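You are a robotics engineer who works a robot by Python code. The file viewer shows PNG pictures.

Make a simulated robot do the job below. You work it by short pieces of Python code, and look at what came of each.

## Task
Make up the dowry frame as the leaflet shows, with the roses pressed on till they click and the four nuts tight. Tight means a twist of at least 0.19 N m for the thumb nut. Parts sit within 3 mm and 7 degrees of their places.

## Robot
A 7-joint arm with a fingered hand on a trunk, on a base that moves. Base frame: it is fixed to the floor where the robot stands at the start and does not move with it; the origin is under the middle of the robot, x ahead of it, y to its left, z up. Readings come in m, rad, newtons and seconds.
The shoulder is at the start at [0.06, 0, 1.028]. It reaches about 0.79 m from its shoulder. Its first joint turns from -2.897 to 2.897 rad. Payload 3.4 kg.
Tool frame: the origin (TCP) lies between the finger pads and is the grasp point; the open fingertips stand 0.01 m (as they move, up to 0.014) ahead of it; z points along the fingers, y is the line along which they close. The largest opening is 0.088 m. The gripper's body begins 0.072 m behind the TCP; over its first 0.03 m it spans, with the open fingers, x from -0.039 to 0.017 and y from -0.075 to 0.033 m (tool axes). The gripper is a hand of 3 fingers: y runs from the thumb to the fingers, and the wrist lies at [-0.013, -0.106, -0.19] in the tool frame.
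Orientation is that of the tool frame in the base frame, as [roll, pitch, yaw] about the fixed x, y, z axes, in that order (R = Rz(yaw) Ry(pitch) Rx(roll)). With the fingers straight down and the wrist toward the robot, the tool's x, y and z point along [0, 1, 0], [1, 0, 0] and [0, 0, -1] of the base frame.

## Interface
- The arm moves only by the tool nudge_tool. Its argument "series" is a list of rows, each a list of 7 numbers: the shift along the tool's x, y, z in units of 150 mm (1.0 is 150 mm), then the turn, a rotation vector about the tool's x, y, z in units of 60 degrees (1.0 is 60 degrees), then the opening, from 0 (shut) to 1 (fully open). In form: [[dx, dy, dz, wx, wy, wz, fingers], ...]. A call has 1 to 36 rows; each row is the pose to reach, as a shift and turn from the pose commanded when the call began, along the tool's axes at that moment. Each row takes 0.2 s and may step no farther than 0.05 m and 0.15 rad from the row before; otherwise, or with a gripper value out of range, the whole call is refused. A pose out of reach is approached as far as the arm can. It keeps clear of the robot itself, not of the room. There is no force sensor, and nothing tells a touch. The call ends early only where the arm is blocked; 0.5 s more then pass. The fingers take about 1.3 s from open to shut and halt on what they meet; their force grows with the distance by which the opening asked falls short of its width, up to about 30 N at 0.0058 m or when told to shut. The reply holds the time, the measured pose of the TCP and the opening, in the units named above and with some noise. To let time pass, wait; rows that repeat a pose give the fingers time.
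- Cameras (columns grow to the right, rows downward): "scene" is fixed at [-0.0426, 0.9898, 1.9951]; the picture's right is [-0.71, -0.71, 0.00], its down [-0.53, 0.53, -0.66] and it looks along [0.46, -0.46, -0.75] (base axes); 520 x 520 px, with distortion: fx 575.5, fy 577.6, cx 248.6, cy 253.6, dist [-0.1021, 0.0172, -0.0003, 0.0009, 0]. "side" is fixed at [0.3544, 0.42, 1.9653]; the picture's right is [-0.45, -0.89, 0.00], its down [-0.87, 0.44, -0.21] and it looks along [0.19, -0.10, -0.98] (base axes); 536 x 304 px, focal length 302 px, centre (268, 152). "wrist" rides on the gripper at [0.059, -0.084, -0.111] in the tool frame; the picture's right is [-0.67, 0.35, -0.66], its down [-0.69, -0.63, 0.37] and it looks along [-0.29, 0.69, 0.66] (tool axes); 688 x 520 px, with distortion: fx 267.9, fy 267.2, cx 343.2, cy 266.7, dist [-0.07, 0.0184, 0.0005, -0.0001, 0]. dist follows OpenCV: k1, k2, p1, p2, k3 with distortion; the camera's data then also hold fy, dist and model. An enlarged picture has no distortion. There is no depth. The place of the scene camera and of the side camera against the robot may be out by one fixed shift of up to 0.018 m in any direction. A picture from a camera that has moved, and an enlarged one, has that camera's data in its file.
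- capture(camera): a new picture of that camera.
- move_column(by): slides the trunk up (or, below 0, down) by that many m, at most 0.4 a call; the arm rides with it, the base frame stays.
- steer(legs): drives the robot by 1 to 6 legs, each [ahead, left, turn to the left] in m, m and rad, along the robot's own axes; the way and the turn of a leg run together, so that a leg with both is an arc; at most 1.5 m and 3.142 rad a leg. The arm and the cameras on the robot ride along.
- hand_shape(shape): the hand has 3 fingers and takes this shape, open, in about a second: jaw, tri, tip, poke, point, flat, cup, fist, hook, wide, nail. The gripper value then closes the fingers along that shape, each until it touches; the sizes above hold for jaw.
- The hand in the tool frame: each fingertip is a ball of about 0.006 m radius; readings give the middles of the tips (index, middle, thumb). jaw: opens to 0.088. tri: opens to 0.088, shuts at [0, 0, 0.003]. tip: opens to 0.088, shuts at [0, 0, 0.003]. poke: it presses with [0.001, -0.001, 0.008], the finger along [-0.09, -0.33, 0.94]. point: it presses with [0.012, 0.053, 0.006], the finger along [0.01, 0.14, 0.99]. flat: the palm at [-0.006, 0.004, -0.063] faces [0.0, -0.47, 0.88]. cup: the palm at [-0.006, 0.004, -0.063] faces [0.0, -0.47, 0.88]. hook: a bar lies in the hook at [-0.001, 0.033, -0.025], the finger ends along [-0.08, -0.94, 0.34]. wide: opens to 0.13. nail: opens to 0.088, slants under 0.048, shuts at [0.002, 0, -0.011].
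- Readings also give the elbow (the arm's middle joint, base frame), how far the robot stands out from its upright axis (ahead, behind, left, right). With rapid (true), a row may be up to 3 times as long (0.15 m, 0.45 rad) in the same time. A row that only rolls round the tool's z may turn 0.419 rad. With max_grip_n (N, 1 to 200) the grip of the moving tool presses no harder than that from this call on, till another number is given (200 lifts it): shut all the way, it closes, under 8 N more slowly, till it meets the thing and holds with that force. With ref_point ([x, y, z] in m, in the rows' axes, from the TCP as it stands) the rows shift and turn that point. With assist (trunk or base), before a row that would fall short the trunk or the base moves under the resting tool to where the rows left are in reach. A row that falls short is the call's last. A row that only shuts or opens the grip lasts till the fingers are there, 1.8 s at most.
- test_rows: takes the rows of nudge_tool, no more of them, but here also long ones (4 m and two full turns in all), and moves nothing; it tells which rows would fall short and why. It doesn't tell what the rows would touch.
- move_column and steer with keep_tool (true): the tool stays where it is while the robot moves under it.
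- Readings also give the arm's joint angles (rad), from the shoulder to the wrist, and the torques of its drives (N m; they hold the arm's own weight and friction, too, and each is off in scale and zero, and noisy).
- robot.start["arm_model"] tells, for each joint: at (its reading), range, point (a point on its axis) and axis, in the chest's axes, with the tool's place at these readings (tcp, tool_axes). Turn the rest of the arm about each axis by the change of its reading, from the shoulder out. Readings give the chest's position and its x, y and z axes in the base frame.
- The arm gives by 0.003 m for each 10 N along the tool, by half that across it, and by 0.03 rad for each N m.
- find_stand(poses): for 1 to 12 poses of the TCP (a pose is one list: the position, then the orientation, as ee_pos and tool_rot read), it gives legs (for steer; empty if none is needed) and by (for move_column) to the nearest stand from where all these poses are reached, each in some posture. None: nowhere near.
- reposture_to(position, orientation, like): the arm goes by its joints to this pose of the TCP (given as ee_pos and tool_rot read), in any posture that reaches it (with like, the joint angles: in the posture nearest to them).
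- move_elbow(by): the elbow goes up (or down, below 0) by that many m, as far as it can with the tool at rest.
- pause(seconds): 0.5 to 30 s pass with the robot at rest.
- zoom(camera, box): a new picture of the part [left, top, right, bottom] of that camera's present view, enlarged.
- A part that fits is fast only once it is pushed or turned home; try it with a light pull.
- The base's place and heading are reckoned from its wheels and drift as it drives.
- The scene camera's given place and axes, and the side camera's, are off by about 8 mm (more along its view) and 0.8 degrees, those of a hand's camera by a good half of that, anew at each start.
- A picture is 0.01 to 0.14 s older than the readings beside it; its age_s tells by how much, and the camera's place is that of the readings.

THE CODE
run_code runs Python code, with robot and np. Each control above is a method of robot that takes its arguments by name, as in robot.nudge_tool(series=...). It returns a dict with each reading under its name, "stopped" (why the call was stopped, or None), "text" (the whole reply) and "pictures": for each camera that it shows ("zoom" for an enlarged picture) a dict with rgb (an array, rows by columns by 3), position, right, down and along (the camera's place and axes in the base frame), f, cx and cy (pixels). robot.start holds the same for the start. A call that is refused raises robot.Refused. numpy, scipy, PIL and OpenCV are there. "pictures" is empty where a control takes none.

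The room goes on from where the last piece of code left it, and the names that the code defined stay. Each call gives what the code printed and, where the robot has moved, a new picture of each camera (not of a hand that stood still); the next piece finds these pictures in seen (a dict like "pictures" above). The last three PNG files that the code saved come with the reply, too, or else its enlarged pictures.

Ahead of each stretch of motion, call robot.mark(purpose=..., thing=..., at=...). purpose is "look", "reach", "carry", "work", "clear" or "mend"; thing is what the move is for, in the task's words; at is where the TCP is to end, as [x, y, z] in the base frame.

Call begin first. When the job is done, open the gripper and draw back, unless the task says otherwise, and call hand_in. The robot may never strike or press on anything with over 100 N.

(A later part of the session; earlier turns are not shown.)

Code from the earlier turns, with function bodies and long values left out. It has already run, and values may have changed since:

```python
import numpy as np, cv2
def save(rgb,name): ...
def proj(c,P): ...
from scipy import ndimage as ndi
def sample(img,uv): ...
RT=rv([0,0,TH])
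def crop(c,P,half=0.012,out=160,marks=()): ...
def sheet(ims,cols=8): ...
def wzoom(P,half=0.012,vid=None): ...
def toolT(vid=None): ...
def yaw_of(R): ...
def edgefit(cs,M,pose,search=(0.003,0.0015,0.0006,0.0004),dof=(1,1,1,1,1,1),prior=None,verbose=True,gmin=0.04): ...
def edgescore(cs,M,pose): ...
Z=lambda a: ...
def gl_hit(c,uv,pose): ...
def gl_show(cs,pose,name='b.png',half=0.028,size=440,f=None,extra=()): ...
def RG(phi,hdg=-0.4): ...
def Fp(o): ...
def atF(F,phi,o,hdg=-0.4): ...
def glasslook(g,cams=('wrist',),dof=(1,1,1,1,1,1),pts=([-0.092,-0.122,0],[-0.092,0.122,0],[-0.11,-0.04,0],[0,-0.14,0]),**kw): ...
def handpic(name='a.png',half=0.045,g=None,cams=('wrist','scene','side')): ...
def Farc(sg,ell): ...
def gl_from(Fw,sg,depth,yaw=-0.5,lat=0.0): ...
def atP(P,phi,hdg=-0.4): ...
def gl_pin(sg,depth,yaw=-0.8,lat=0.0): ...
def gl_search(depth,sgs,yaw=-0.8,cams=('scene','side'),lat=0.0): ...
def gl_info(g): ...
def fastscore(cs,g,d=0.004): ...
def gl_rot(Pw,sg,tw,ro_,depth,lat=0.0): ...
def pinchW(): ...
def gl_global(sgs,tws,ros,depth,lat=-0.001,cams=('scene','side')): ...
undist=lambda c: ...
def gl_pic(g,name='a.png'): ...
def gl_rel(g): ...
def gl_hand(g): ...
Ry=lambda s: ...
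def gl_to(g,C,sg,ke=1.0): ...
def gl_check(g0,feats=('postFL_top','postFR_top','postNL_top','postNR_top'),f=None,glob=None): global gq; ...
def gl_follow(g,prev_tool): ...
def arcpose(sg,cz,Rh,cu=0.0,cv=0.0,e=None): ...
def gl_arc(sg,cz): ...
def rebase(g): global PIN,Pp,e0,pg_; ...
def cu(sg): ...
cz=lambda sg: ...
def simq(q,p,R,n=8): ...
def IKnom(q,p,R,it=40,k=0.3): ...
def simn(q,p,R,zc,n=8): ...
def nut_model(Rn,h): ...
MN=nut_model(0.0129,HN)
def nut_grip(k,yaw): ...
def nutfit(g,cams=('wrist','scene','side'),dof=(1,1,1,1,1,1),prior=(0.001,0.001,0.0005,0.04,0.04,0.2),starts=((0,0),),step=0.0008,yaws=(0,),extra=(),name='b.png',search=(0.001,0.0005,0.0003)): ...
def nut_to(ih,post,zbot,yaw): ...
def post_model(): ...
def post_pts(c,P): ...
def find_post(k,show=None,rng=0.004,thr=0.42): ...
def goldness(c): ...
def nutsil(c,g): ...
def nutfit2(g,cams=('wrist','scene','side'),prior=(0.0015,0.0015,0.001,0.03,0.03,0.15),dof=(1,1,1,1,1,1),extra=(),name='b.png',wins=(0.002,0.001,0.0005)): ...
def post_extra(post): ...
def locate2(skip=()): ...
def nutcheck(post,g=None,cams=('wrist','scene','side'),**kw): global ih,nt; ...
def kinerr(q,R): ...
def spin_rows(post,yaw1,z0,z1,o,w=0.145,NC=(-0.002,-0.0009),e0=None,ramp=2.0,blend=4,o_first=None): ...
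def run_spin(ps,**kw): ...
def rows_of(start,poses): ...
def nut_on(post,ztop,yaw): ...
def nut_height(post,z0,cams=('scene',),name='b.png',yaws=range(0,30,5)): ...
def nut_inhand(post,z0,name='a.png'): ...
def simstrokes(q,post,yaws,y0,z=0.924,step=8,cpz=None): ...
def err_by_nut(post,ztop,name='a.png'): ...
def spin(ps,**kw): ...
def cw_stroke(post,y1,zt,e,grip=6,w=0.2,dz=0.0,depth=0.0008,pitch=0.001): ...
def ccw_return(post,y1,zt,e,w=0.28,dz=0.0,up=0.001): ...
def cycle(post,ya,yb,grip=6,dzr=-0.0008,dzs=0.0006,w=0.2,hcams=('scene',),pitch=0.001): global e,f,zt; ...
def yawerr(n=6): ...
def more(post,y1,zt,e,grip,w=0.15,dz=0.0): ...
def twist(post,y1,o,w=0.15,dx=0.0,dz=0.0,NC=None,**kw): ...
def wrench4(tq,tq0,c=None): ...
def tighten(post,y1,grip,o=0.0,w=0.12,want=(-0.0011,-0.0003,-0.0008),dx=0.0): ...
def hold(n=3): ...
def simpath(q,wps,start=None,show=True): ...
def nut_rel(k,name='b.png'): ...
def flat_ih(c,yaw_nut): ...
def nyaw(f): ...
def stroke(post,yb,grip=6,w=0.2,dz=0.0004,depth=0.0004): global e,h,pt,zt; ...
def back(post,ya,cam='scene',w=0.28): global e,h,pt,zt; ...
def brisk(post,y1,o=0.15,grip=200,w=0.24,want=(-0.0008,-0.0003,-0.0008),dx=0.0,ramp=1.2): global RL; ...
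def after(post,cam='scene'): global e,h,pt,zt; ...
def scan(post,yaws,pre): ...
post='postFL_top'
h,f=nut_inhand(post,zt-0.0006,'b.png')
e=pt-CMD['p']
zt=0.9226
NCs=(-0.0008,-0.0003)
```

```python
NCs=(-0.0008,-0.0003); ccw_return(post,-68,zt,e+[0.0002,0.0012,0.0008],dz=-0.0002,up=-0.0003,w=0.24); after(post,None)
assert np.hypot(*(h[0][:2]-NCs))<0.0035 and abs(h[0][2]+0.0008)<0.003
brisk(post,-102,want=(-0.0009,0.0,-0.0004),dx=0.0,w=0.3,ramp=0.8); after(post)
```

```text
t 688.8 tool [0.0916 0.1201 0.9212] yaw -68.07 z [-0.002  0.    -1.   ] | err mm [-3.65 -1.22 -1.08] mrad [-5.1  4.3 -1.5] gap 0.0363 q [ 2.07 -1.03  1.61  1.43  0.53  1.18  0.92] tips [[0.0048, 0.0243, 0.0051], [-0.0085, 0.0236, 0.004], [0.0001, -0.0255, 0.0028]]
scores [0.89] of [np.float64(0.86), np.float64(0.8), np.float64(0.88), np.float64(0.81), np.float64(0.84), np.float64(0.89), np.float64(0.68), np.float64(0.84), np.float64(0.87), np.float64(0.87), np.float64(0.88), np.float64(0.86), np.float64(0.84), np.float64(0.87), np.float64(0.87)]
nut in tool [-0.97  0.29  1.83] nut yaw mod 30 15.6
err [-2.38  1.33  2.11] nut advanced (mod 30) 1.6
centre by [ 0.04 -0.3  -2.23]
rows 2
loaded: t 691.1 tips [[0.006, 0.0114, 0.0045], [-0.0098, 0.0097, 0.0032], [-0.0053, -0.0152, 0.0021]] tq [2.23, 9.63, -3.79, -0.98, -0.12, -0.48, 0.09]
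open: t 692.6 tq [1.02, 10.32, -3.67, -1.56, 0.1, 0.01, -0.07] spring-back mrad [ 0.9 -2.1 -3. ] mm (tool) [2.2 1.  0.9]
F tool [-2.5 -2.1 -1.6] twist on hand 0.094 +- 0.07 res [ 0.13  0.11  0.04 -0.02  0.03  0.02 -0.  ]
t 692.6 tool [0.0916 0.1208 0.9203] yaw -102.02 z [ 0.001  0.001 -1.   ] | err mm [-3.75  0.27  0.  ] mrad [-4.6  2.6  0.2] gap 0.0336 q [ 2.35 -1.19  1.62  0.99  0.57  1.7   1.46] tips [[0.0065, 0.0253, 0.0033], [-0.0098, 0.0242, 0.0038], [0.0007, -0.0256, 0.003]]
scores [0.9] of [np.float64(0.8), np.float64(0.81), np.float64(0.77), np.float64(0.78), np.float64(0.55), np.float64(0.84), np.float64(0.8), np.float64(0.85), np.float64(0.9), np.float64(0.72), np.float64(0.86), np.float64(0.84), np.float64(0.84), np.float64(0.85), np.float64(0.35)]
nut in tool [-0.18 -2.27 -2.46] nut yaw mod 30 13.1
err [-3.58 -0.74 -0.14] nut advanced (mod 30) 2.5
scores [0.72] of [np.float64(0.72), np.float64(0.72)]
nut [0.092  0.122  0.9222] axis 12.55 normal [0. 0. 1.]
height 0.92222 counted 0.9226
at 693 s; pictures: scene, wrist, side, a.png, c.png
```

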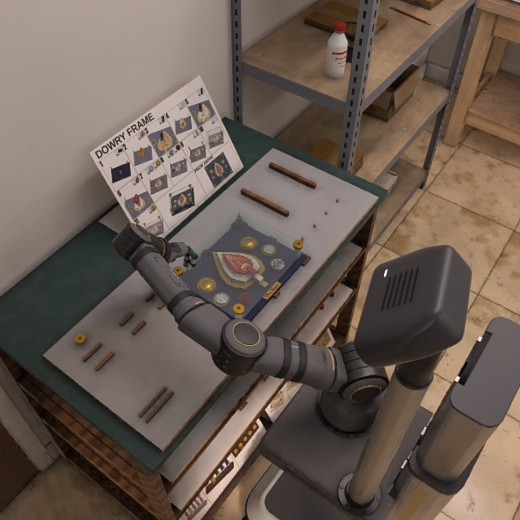

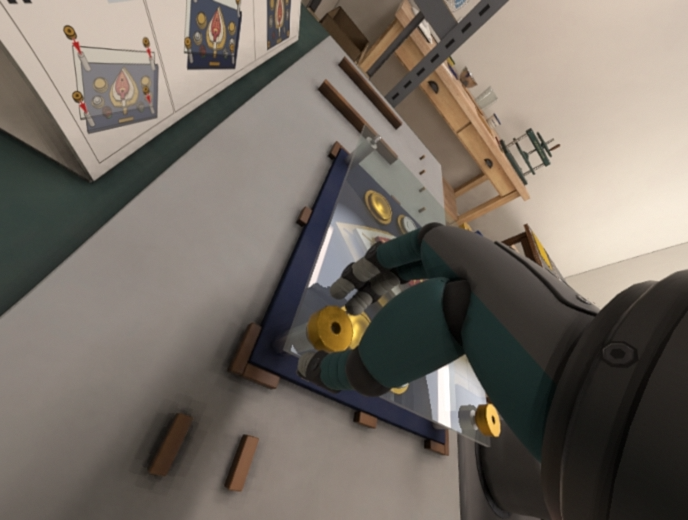

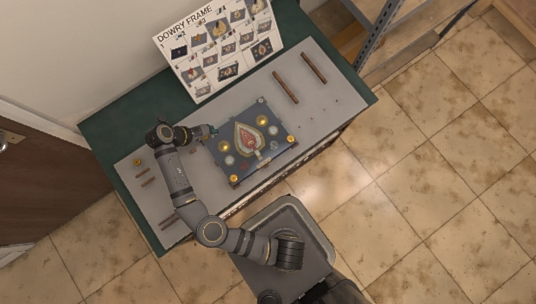

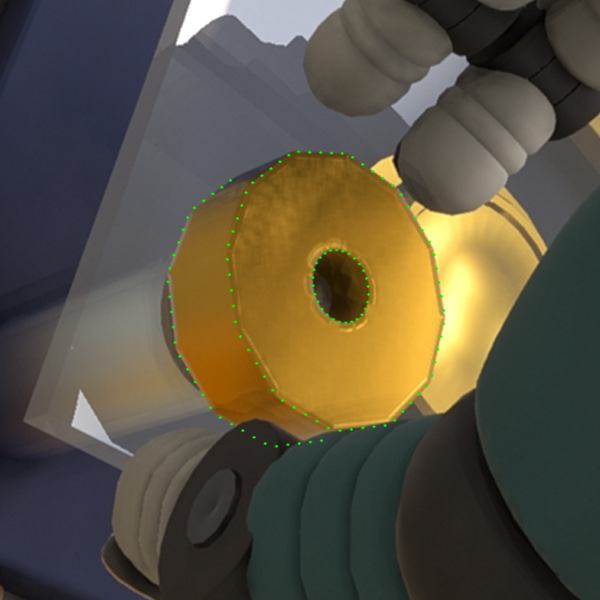

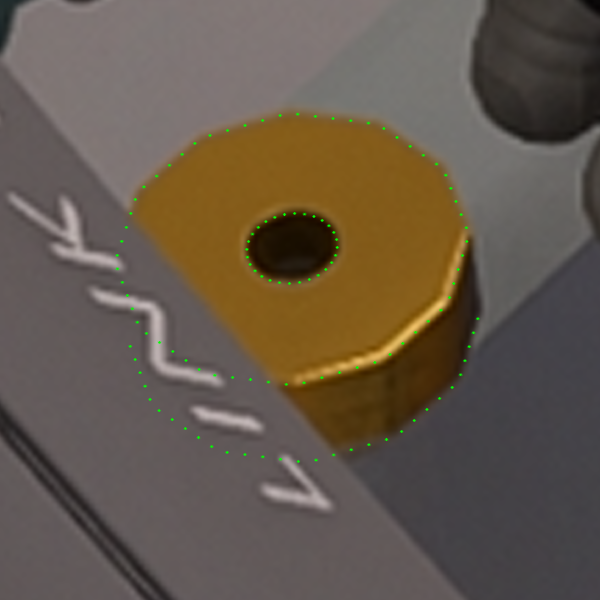

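```python
import os,glob
for d_ in ('/workdir/pics','/workdir/runs/start0/pics'):
    fs=sorted(glob.glob(d_+'/*.png'),key=os.path.getmtime); print(d_,len(fs),[os.path.basename(x) for x in fs[-70:]])
from PIL import Image
im=Image.open(fs[-1]); print(im.size,im.info)
```

```text
/workdir/pics 0 []
/workdir/runs/start0/pics 4494 ['2097_wrist.png', '1490_scene.png', '4338_zoom.png', '1936_wrist.png', '4132_wrist.png', '1849_zoom.png', '2615_wrist.png', '3798_zoom.png', '1855_zoom.png', '463_zoom.png', '3924_scene.png', '2790_zoom.png', '2455_wrist.png', '1858_zoom.png', '4219_wrist.png', '833_zoom.png', '2392_wrist.png', '1490_side.png', '3017_zoom.png', '1472_zoom.png', '1305_wrist.png', '086_zoom.png', '2723_zoom.png', '2755_zoom.png', '3808_wrist.png', '4149_wrist.png', '1615_zoom.png', '2445_zoom.png', '294_zoom.png', '3781_zoom.png', '1167_wrist.png', '723_zoom.png', '3166_zoom.png', '4236_zoom.png', '3762_side.png', '3049_zoom.png', '1841_wrist.png', '4143_zoom.png', '1864_scene.png', '1777_zoom.png', '1336_wrist.png', '2301_wrist.png', '2873_zoom.png', '2547_zoom.png', '4400_wrist.png', '2329_zoom.png', '031_zoom.png', '3674_wrist.png', '2727_zoom.png', '2990_zoom.png', '542_zoom.png', '1024_wrist.png', '1003_side.png', '2645_zoom.png', '1538_zoom.png', '3391_zoom.png', '2843_zoom.png', '2327_zoom.png', '1792_side.png', '3386_zoom.png', '523_wrist.png', '1396_zoom.png', '4009_zoom.png', '1578_zoom.png', '503_side.png', '2868_zoom.png', '2114_zoom.png', '1137_wrist.png', '2194_zoom.png', '123_zoom.png']
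(536, 304) {}
at 693 s; pictures: none, as the robot has not moved
```

```python
fs=sorted(glob.glob('/workdir/runs/start0/pics/*.png'),key=lambda x:(int(os.path.basename(x).split('_')[0]),x))
rec=[(os.path.basename(x),Image.open(x).size) for x in fs[-190:]]
print([(n,s[0]) for n,s in rec if 'zoom' not in n or s[0]!=536])
```

```text
[('4287_zoom.png', 688), ('4288_zoom.png', 520), ('4291_wrist.png', 688), ('4292_wrist.png', 688), ('4293_wrist.png', 688), ('4294_zoom.png', 520), ('4295_zoom.png', 520), ('4296_zoom.png', 520), ('4297_zoom.png', 520), ('4302_zoom.png', 688), ('4303_scene.png', 520), ('4303_side.png', 536), ('4303_wrist.png', 688), ('4306_wrist.png', 688), ('4307_wrist.png', 688), ('4308_wrist.png', 688), ('4309_zoom.png', 520), ('4310_zoom.png', 520), ('4311_zoom.png', 520), ('4312_zoom.png', 520), ('4317_zoom.png', 688), ('4318_zoom.png', 520), ('4321_wrist.png', 688), ('4322_wrist.png', 688), ('4323_wrist.png', 688), ('4324_zoom.png', 520), ('4325_zoom.png', 520), ('4326_zoom.png', 520), ('4327_zoom.png', 520), ('4332_zoom.png', 688), ('4335_wrist.png', 688), ('4336_wrist.png', 688), ('4337_wrist.png', 688), ('4338_zoom.png', 520), ('4339_zoom.png', 520), ('4340_zoom.png', 520), ('4341_zoom.png', 520), ('4346_zoom.png', 688), ('4347_zoom.png', 520), ('4348_scene.png', 520), ('4348_side.png', 536), ('4348_wrist.png', 688), ('4351_wrist.png', 688), ('4352_wrist.png', 688), ('4353_wrist.png', 688), ('4354_zoom.png', 520), ('4355_zoom.png', 520), ('4356_zoom.png', 520), ('4357_zoom.png', 520), ('4362_zoom.png', 688), ('4365_wrist.png', 688), ('4366_wrist.png', 688), ('4367_wrist.png', 688), ('4368_zoom.png', 520), ('4369_zoom.png', 520), ('4370_zoom.png', 520), ('4371_zoom.png', 520), ('4376_zoom.png', 688), ('4377_zoom.png', 520), ('4378_scene.png', 520),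 ('4378_side.png', 536), ('4378_wrist.png', 688), ('4382_wrist.png', 688), ('4383_wrist.png', 688), ('4384_wrist.png', 688), ('4385_zoom.png', 520), ('4386_zoom.png', 520), ('4387_zoom.png', 520), ('4388_zoom.png', 520), ('4393_zoom.png', 688), ('4394_zoom.png', 520), ('4395_scene.png', 520), ('4395_side.png', 536), ('4395_wrist.png', 688), ('4398_wrist.png', 688), ('4399_wrist.png', 688), ('4400_wrist.png', 688), ('4401_zoom.png', 520), ('4402_zoom.png', 520), ('4403_zoom.png', 520), ('4404_zoom.png', 520), ('4409_zoom.png', 688), ('4413_wrist.png', 688), ('4414_wrist.png', 688), ('4415_wrist.png', 688), ('4416_zoom.png', 520), ('4417_zoom.png', 520), ('4418_zoom.png', 520), ('4419_zoom.png', 520), ('4424_zoom.png', 688), ('4425_zoom.png', 520), ('4426_scene.png', 520), ('4426_side.png', 536), ('4426_wrist.png', 688), ('4429_wrist.png', 688), ('4430_wrist.png', 688), ('4431_wrist.png', 688), ('4432_zoom.png', 520), ('4433_zoom.png', 520), ('4434_zoom.png', 520), ('4435_zoom.png', 520), ('4440_zoom.png', 688), ('4444_wrist.png', 688), ('4445_wrist.png', 688), ('4446_wrist.png', 688), ('4447_zoom.png', 520), ('4448_zoom.png', 520), ('4449_zoom.png', 520), ('4450_zoom.png', 520), ('4455_zoom.png', 688), ('4456_zoom.png', 520), ('4457_scene.png', 520), ('4457_side.png', 536), ('4457_wrist.png', 688), ('4460_wrist.png', 688), ('4461_wrist.png', 688), ('4462_wrist.png', 688), ('4463_zoom.png', 520), ('4464_zoom.png', 520), ('4465_zoom.png', 520), ('4466_zoom.png', 520), ('4471_zoom.png', 688), ('4475_wrist.png', 688), ('4476_wrist.png', 688), ('4477_wrist.png', 688), ('4478_zoom.png', 520), ('4479_zoom.png', 520), ('4480_zoom.png', 520), ('4481_zoom.png', 520), ('4486_zoom.png', 688), ('4487_zoom.png', 520), ('4488_scene.png', 520), ('4488_side.png', 536), ('4488_wrist.png',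 688)]
at 693 s; pictures: none, as the robot has not moved
```

```python
PD='/workdir/runs/start0/pics/'
ld=lambda n: np.array(Image.open(PD+'%d_zoom.png'%n).convert('RGB'))
def enh(im,s1=0.9,s2=7,gain=22):
    g=np.log(im.astype(float)[...,:2].sum(2)+5); d=ndi.gaussian_filter(g,s1)-ndi.gaussian_filter(g,s2); return np.clip(128+d*gain*128,0,255).astype(np.uint8)
ims=[]
for n in (4347,4425,4456,4487):
    im=ld(n); c_=im[190:330,190:330]; ims.append(cv2.resize(c_,(420,420),interpolation=cv2.INTER_CUBIC))
row2=[cv2.cvtColor(cv2.resize(enh(ld(n))[190:330,190:330],(420,420),interpolation=cv2.INTER_CUBIC),cv2.COLOR_GRAY2RGB) for n in (4347,4425,4456,4487)]
save(np.vstack([np.hstack(ims),np.hstack(row2)]),'a.png')
ims=[ld(n)[110:410,194:494] for n in (4393,4409,4424,4440,4455,4471,4486)]; en=[cv2.cvtColor(enh(ld(n),1.0,6,14)[110:410,194:494],cv2.COLOR_GRAY2RGB) for n in (4393,4409,4424,4440,4455,4471,4486)]
save(sheet([cv2.resize(i,(450,450)) for i in en]+[cv2.resize(ims[-1],(450,450))],4),'b.png')
```

```text
at 693 s; pictures: a.png, b.png
```

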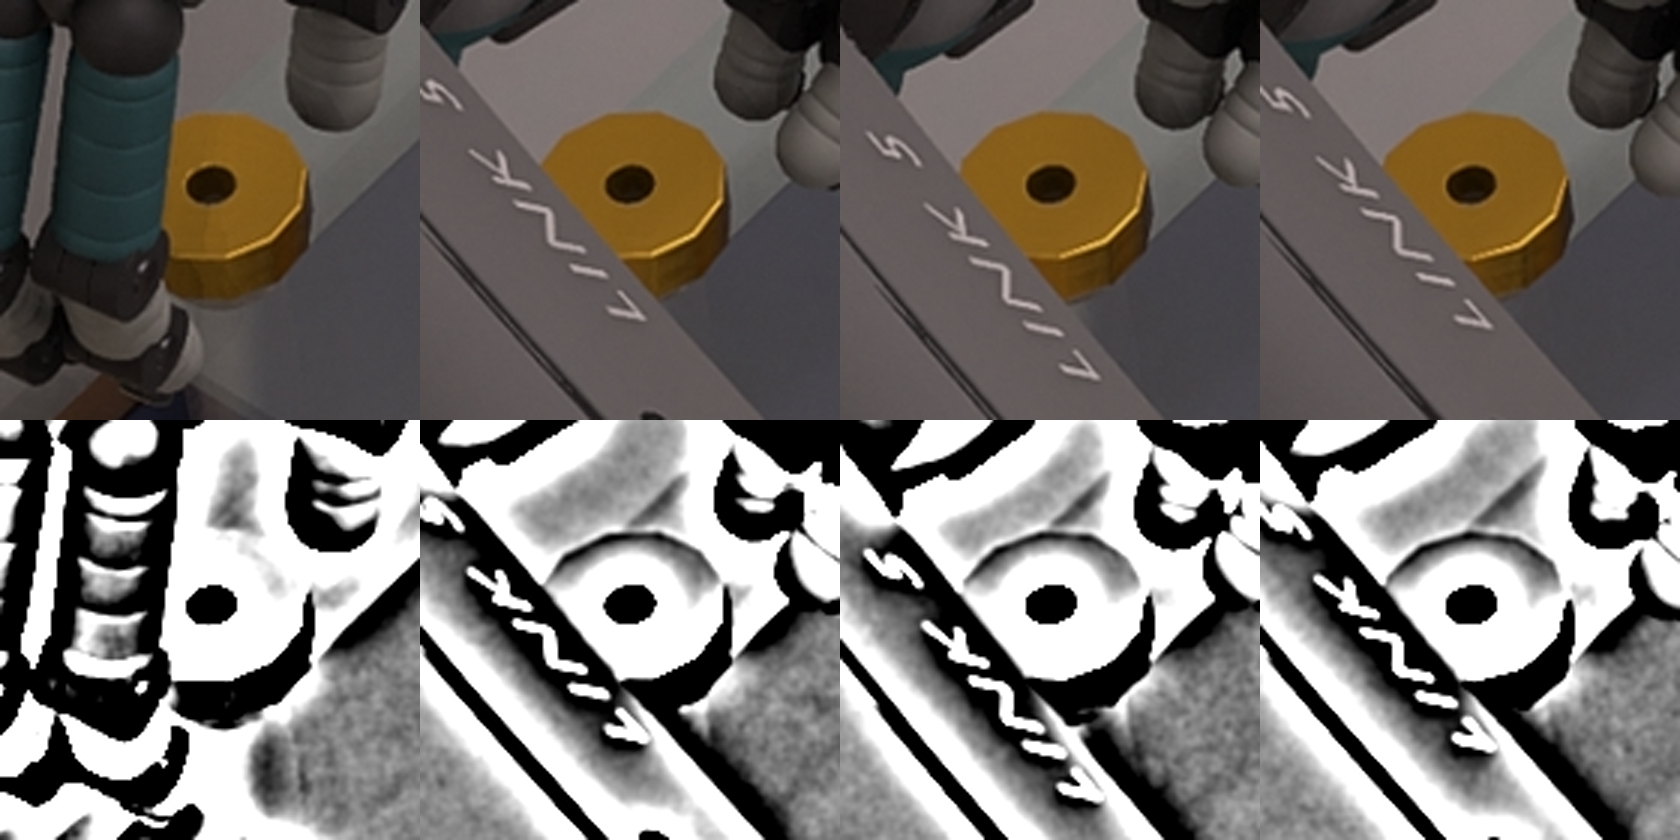

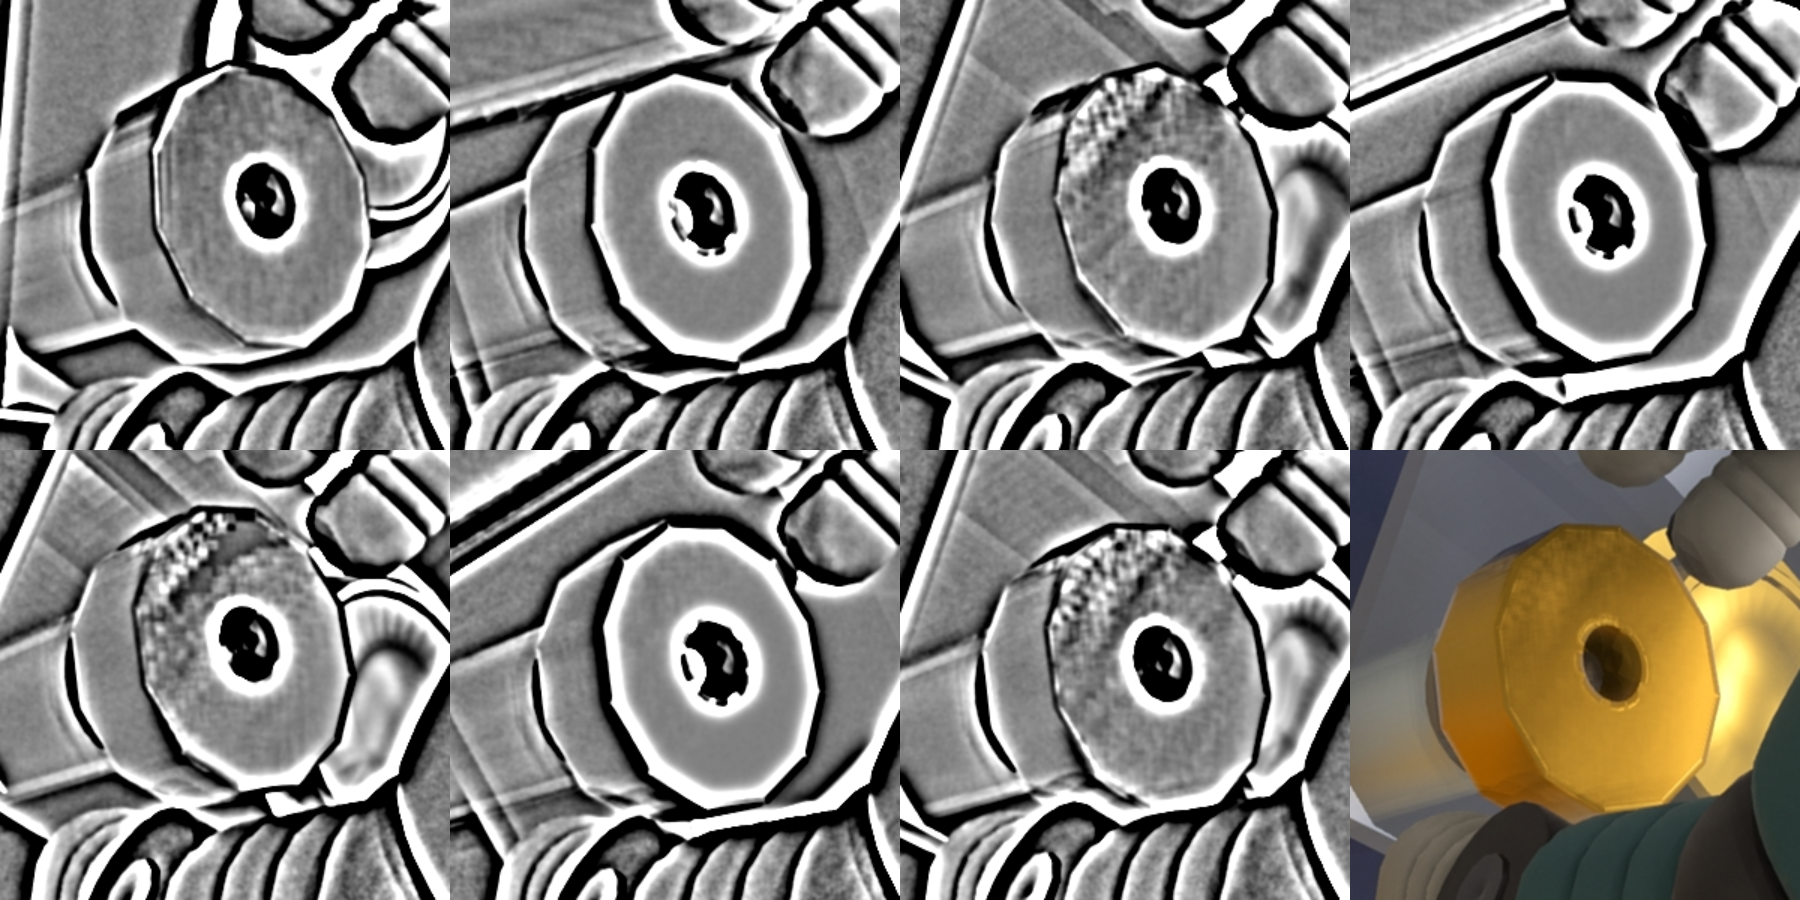

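```python
import io,contextlib
post='postFL_top'; c0=wzoom(nut_on(post,0.9226,0)[0]-[0,0,0.005],0.022); yaw_now=yaw_of(toolT()[1]); print(yaw_now)
def quiet(fn,*a,**k):
    with contextlib.redirect_stdout(io.StringIO()): return fn(*a,**k)
def fitpic(rgb,hand_yaw,nut_yaw):
    c={k:v for k,v in c0.items() if not k.startswith('_')}; c['rgb']=rgb; y=nut_yaw+(yaw_now-hand_yaw)
    g=nut_on(post,0.9226,y); st=[(g[0]+RT@[a*0.001,b*0.001,0],g[1]) for a in(-3,-2,-1,0,1,2,3) for b in(-3,-2,-1,0,1,2,3) if abs(a)+abs(b)<=4]
    out=[]
    for s in st:
        try: o=edgefit([c],MN,s,verbose=False,search=(0.001,0.0005,0.0003),dof=(1,1,1,0,0,1),prior=[0.003,0.003,0.002,0.01,0.01,0.1]); out.append((edgescore([c],MN,o).sum(),o))
        except ValueError: pass
    sc,f=max(out,key=lambda t:t[0]); f=edgefit([c],MN,f,verbose=False,search=(0.0004,0.0003),dof=(1,1,1,1,1,1),prior=[0.001,0.001,0.001,0.02,0.02,0.1]); return c,f,sc
NP_=160; gx=np.linspace(-0.0125,0.0125,NP_); GX,GY=np.meshgrid(gx,gx); RR_=np.hypot(GX,GY); MK=(RR_>0.0046)&(RR_<0.0112)
def rect(c,f):
    P=f[0]+np.c_[GX.ravel(),GY.ravel(),np.zeros(NP_*NP_)]@f[1].T; uv=proj(c,P); g=np.log(c['rgb'].astype(float)[...,:2].sum(2)+5)
    I=sample(g,uv).reshape(NP_,NP_); m=MK.astype(float); nc=lambda A,s: ndi.gaussian_filter(A*m,s)/np.maximum(ndi.gaussian_filter(m,s),1e-3)
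    d=nc(I,0.8)-nc(I,4); d=d-nc(d,4); return d/np.sqrt(nc(d*d,12)+2e-6)*m
def rotcorr(A,B):
    out=[]
    for k in range(12):
        best=-1
        for da in(-1.5,0,1.5):
            Br=ndi.rotate(B,k*30+da,reshape=False,order=1)
            for sx in(-2,-1,0,1,2):
                for sy in(-2,-1,0,1,2): Bs=np.roll(Br,(sx,sy),(0,1)); best=max(best,(A*Bs).sum()/np.sqrt((A*A).sum()*(Bs*Bs).sum()))
        out.append(best)
    return np.round(out,2)
DATA={4393:(-118.96,21.6),4424:(-102.04,24.0),4455:(-97.78,17.2),4486:(-102.02,13.1)}; RC={}
for n,(hy,ny) in DATA.items():
    c,f,sc=fitpic(ld(n),hy,ny); RC[n]=rect(c,f); print(n,round(sc,2))
save(sheet([cv2.cvtColor(cv2.resize(np.clip(128+45*RC[n],0,255).astype(np.uint8),(420,420),interpolation=cv2.INTER_CUBIC),cv2.COLOR_GRAY2RGB) for n in RC],4),'a.png')
ks=list(RC)
for i in range(len(ks)):
    for j in range(i+1,len(ks)): print(ks[i],ks[j],rotcorr(RC[ks[i]],RC[ks[j]]))
```

```text
-102.0172017829676
4393 0.96
4424 0.95
4455 0.95
4486 0.91
4393 4424 [ 0.07  0.04  0.05  0.07 -0.    0.01 -0.01  0.08  0.03  0.05  0.08  0.08]
4393 4455 [0.05 0.03 0.01 0.06 0.02 0.01 0.01 0.06 0.03 0.03 0.04 0.08]
4393 4486 [0.09 0.09 0.08 0.1  0.02 0.   0.03 0.   0.05 0.07 0.03 0.03]
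4424 4455 [0.08 0.05 0.01 0.06 0.02 0.02 0.02 0.04 0.05 0.07 0.08 0.07]
4424 4486 [0.1  0.12 0.09 0.04 0.01 0.05 0.03 0.   0.01 0.03 0.06 0.05]
4455 4486 [0.12 0.04 0.06 0.11 0.06 0.03 0.02 0.   0.02 0.06 0.04 0.04]
at 693 s; pictures: a.png
```

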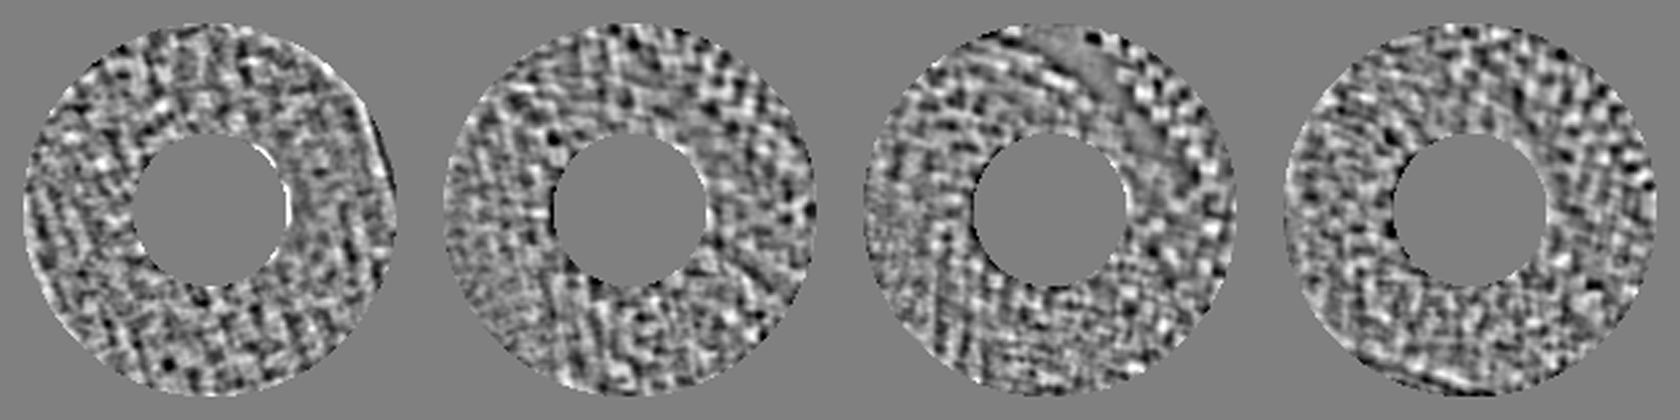

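```python
DATA={4346:(96.95,20.0),4376:(-79.18,5.3),4393:(-118.96,21.6),4409:(-53.92,22.5),4424:(-102.04,24.0),4440:(-61.15,24.7),4455:(-97.78,17.2),4471:(-68.07,15.6),4486:(-102.02,13.1)}; FT={}
for n,(hy,ny) in DATA.items():
    c,f,sc=fitpic(ld(n),hy,ny); f=edgefit([c],MN,(f[0],RT@Z(np.degrees(np.arctan2(*(RT.T@f[1])[[1,0],0])))),verbose=False,search=(0.0004,0.0003),dof=(1,1,1,0,0,1),prior=[0.001,0.001,0.001,0.02,0.02,0.1]); FT[n]=(c,f)
th=np.linspace(0,2*np.pi,40,endpoint=False)
save(sheet([crop(c,f[0]-[0,0,0.001],0.005,360,[(f[0]+np.c_[0.002*np.cos(th),0.002*np.sin(th),-0.0036+0*th],(0,255,0))]) for n,(c,f) in FT.items()],5),'a.png')
```

```text
at 693 s; pictures: a.png
```

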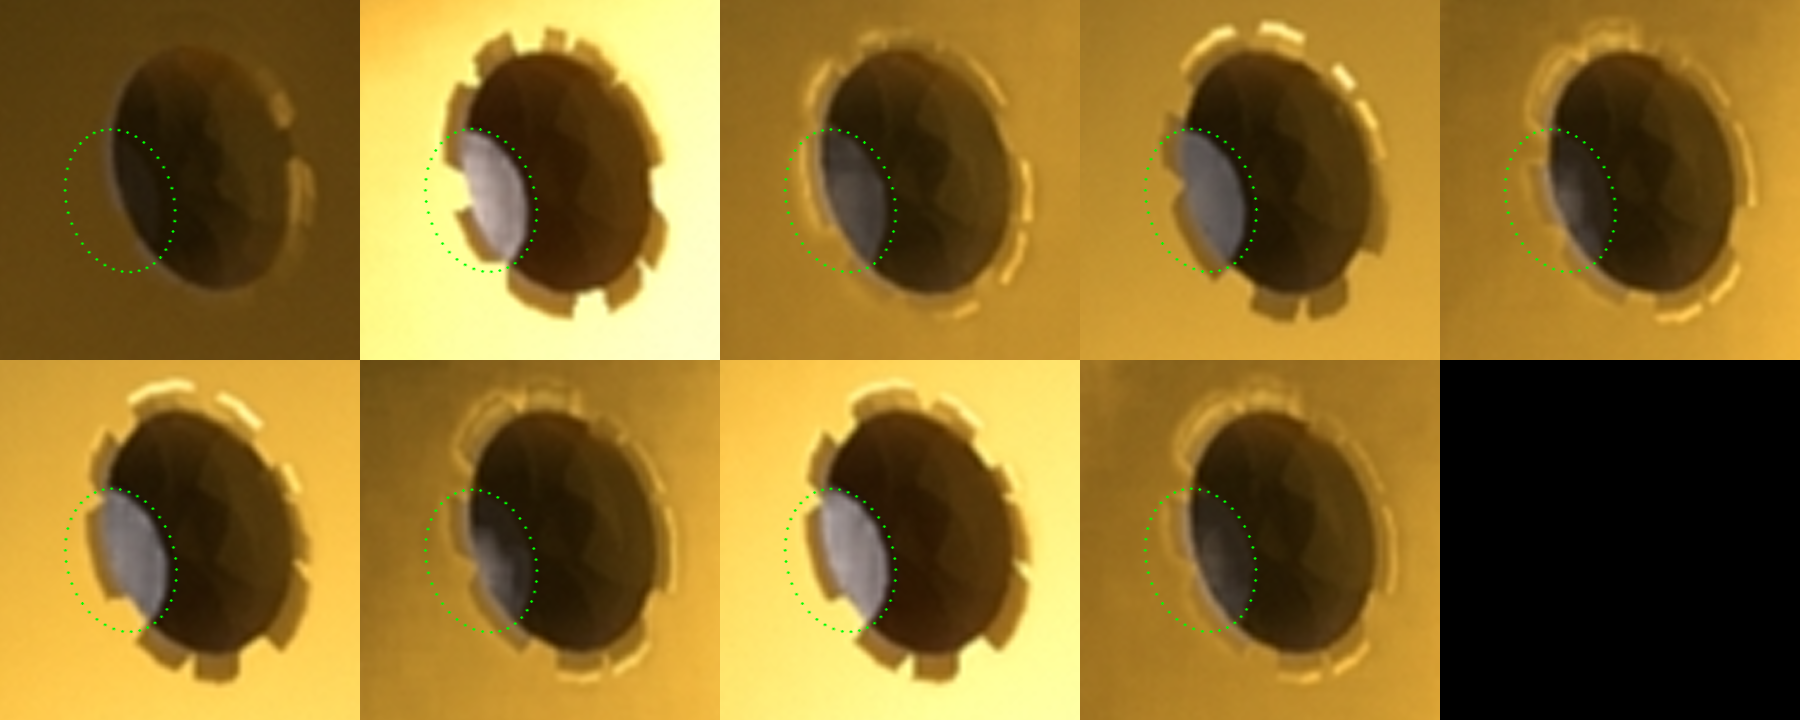

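```python
def strip(c,f,hand_yaw,r0=0.0026,r1=0.0048):
    "rim unwrapped against the table angle (0..360)"
    a=np.radians(np.arange(0,360,0.25)+(yaw_now-hand_yaw)); r=np.linspace(r1,r0,70)
    P=f[0]+(np.stack([np.outer(r,np.cos(a)),np.outer(r,np.sin(a)),np.zeros((70,len(a)))],-1).reshape(-1,3))@RT.T; uv=proj(c,P)
    im=np.stack([sample(c['rgb'][...,k].astype(float),uv).reshape(70,-1) for k in range(3)],-1); g=im[...,:2].sum(2); ref=ndi.gaussian_filter1d(g[:8].mean(0),40,mode='wrap'); return np.clip((g/ref-1)*260+150,0,255).astype(np.uint8)
def strips(FT,DATA,name='a.png'):
    rows=[]
    for n,(c,f) in FT.items():
        s=cv2.cvtColor(strip(c,f,DATA[n][0]),cv2.COLOR_GRAY2RGB); bar=np.zeros((18,s.shape[1],3),np.uint8)
        for a in range(0,360,30): cv2.line(bar,(a*4,0),(a*4,17),(255,255,0),1); cv2.putText(bar,str(a),(a*4+3,13),0,0.4,(255,255,0),1)
        cv2.putText(bar,str(n),(50,14),0,0.5,(0,255,255),1); rows+=[bar,s]
    save(np.vstack(rows),name)
strips(FT,DATA)
```

```text
at 693 s; pictures: a.png
```

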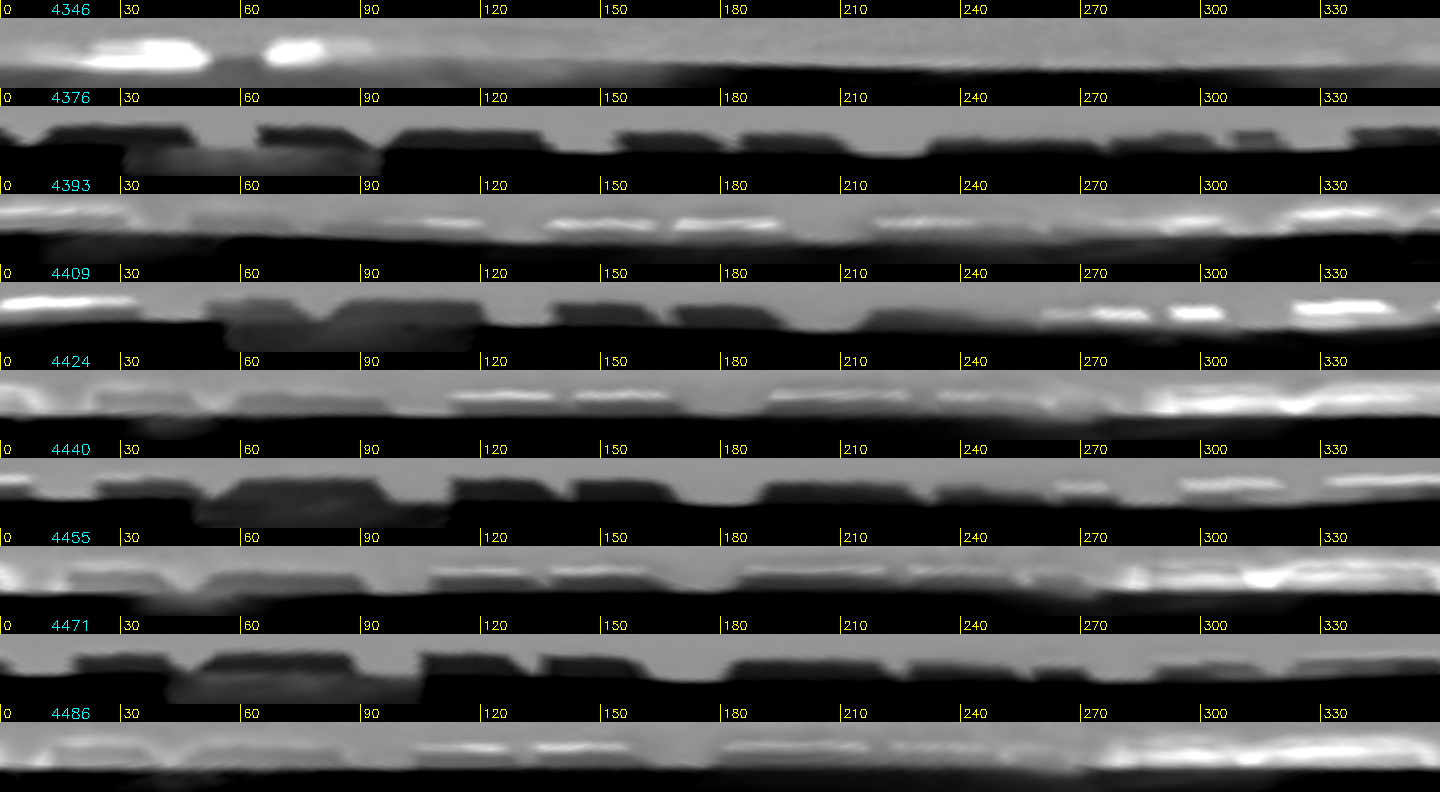

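```python
ws=[int(os.path.basename(x).split('_')[0]) for x in fs if 'zoom' in x and int(os.path.basename(x).split('_')[0])>3380 and Image.open(x).size[0]==688]
def isnut(n):
    im=ld(n)[200:320,290:400].astype(float); return ((im[...,0]>1.8*im[...,2])&(im[...,0]>40)).mean()>0.6
ws=[n for n in ws if isnut(n)]; print(len(ws),ws)
tl=[]
for n in ws:
    t=cv2.resize(ld(n)[:, 84:604],(150,150),interpolation=cv2.INTER_AREA); cv2.putText(t,str(n),(2,14),0,0.5,(0,255,255),1); tl.append(t)
save(sheet(tl,12),'a.png')
```

```text
78 [3387, 3390, 3414, 3437, 3460, 3480, 3482, 3500, 3505, 3506, 3526, 3544, 3551, 3566, 3573, 3588, 3595, 3610, 3618, 3632, 3653, 3676, 3690, 3707, 3714, 3729, 3760, 3768, 3783, 3817, 3834, 3848, 3854, 3856, 3871, 3888, 3892, 3908, 3923, 3938, 3952, 3968, 3982, 3997, 4011, 4027, 4045, 4061, 4076, 4091, 4106, 4115, 4121, 4142, 4144, 4160, 4162, 4168, 4182, 4199, 4214, 4229, 4244, 4258, 4273, 4287, 4302, 4317, 4332, 4346, 4362, 4393, 4409, 4424, 4440, 4455, 4471, 4486]
at 693 s; pictures: a.png
```

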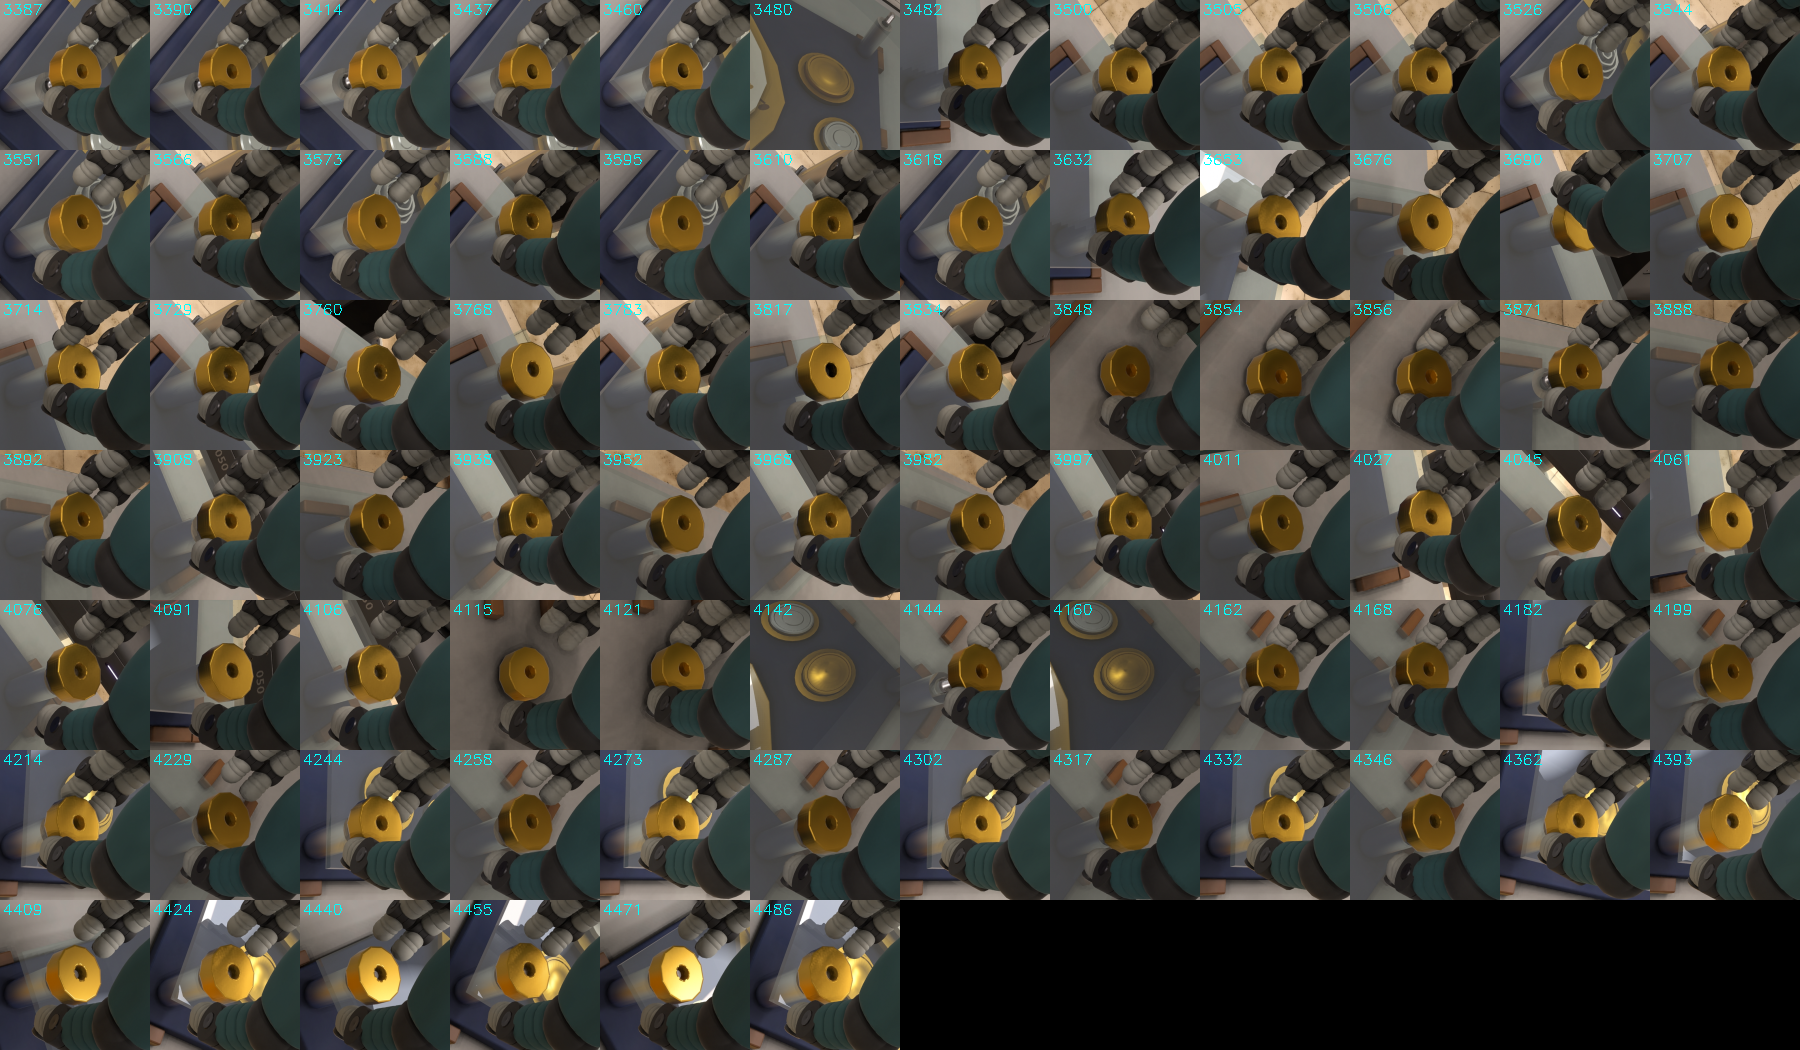

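```python
def fitall(DATA):
    FT={}
    for n,(hy,ny) in DATA.items():
        c,f,sc=fitpic(ld(n),hy,ny); f=edgefit([c],MN,(f[0],RT@Z(np.degrees(np.arctan2(*(RT.T@f[1])[[1,0],0])))),verbose=False,search=(0.0004,0.0003),dof=(1,1,1,0,0,1),prior=[0.001,0.001,0.001,0.02,0.02,0.1]); FT[n]=(c,f)
    return FT
D_NR={3588:(-172.84,5.1),3610:(-172.73,21.8),3632:(-32.96,22.8),3653:(-102.77,18.6),3676:(-122.97,3.9),3707:(-147.96,3.4),3729:(-172.71,3.3),3760:(172.19,29.9),3768:(-153.03,0.2),3817:(-139.95,4.4),3834:(-174.71,28.5)}
F_NR=fitall(D_NR); strips(F_NR,D_NR,'a.png')
```

```text
at 693 s; pictures: a.png
```

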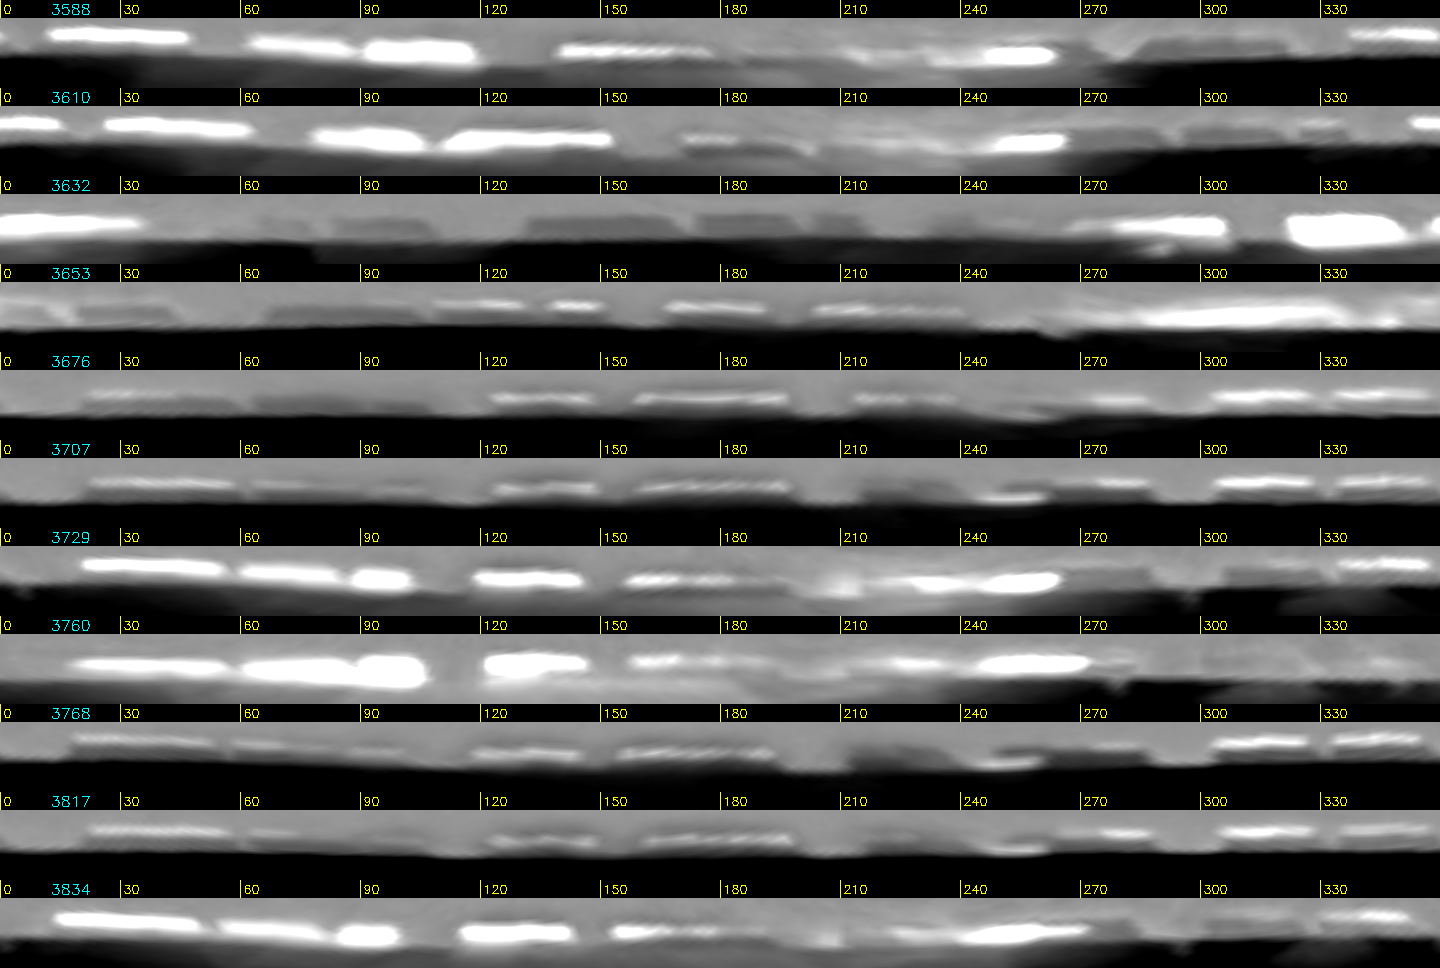

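```python
D_NL={3892:(147.96,11.4),3908:(-150.23,17.8),3938:(-159.79,17.6),3968:(-160.1,29.5),3997:(-160.43,1.3),4027:(-135.16,17.2),4045:(-175.01,9.4),4061:(-130.86,10.6),4076:(-166.03,25.1),4091:(-120.11,25.4),4106:(-154.01,25.6)}
F_NL=fitall(D_NL); strips(F_NL,D_NL,'b.png')
D_FL={4168:(95.79,20.3),4182:(-119.74,29.0),4214:(-119.97,5.2),4244:(-122.38,27.6),4273:(-122,20.6),4302:(-122.18,21.6),4332:(-121.89,19.6),4362:(-112.03,5.7)}
F_FL=fitall(D_FL); D_FL[4376]=DATA[4376]; F_FL[4376]=FT[4376]; strips(F_FL,D_FL,'c.png')
```

```text
at 693 s; pictures: b.png, c.png
```

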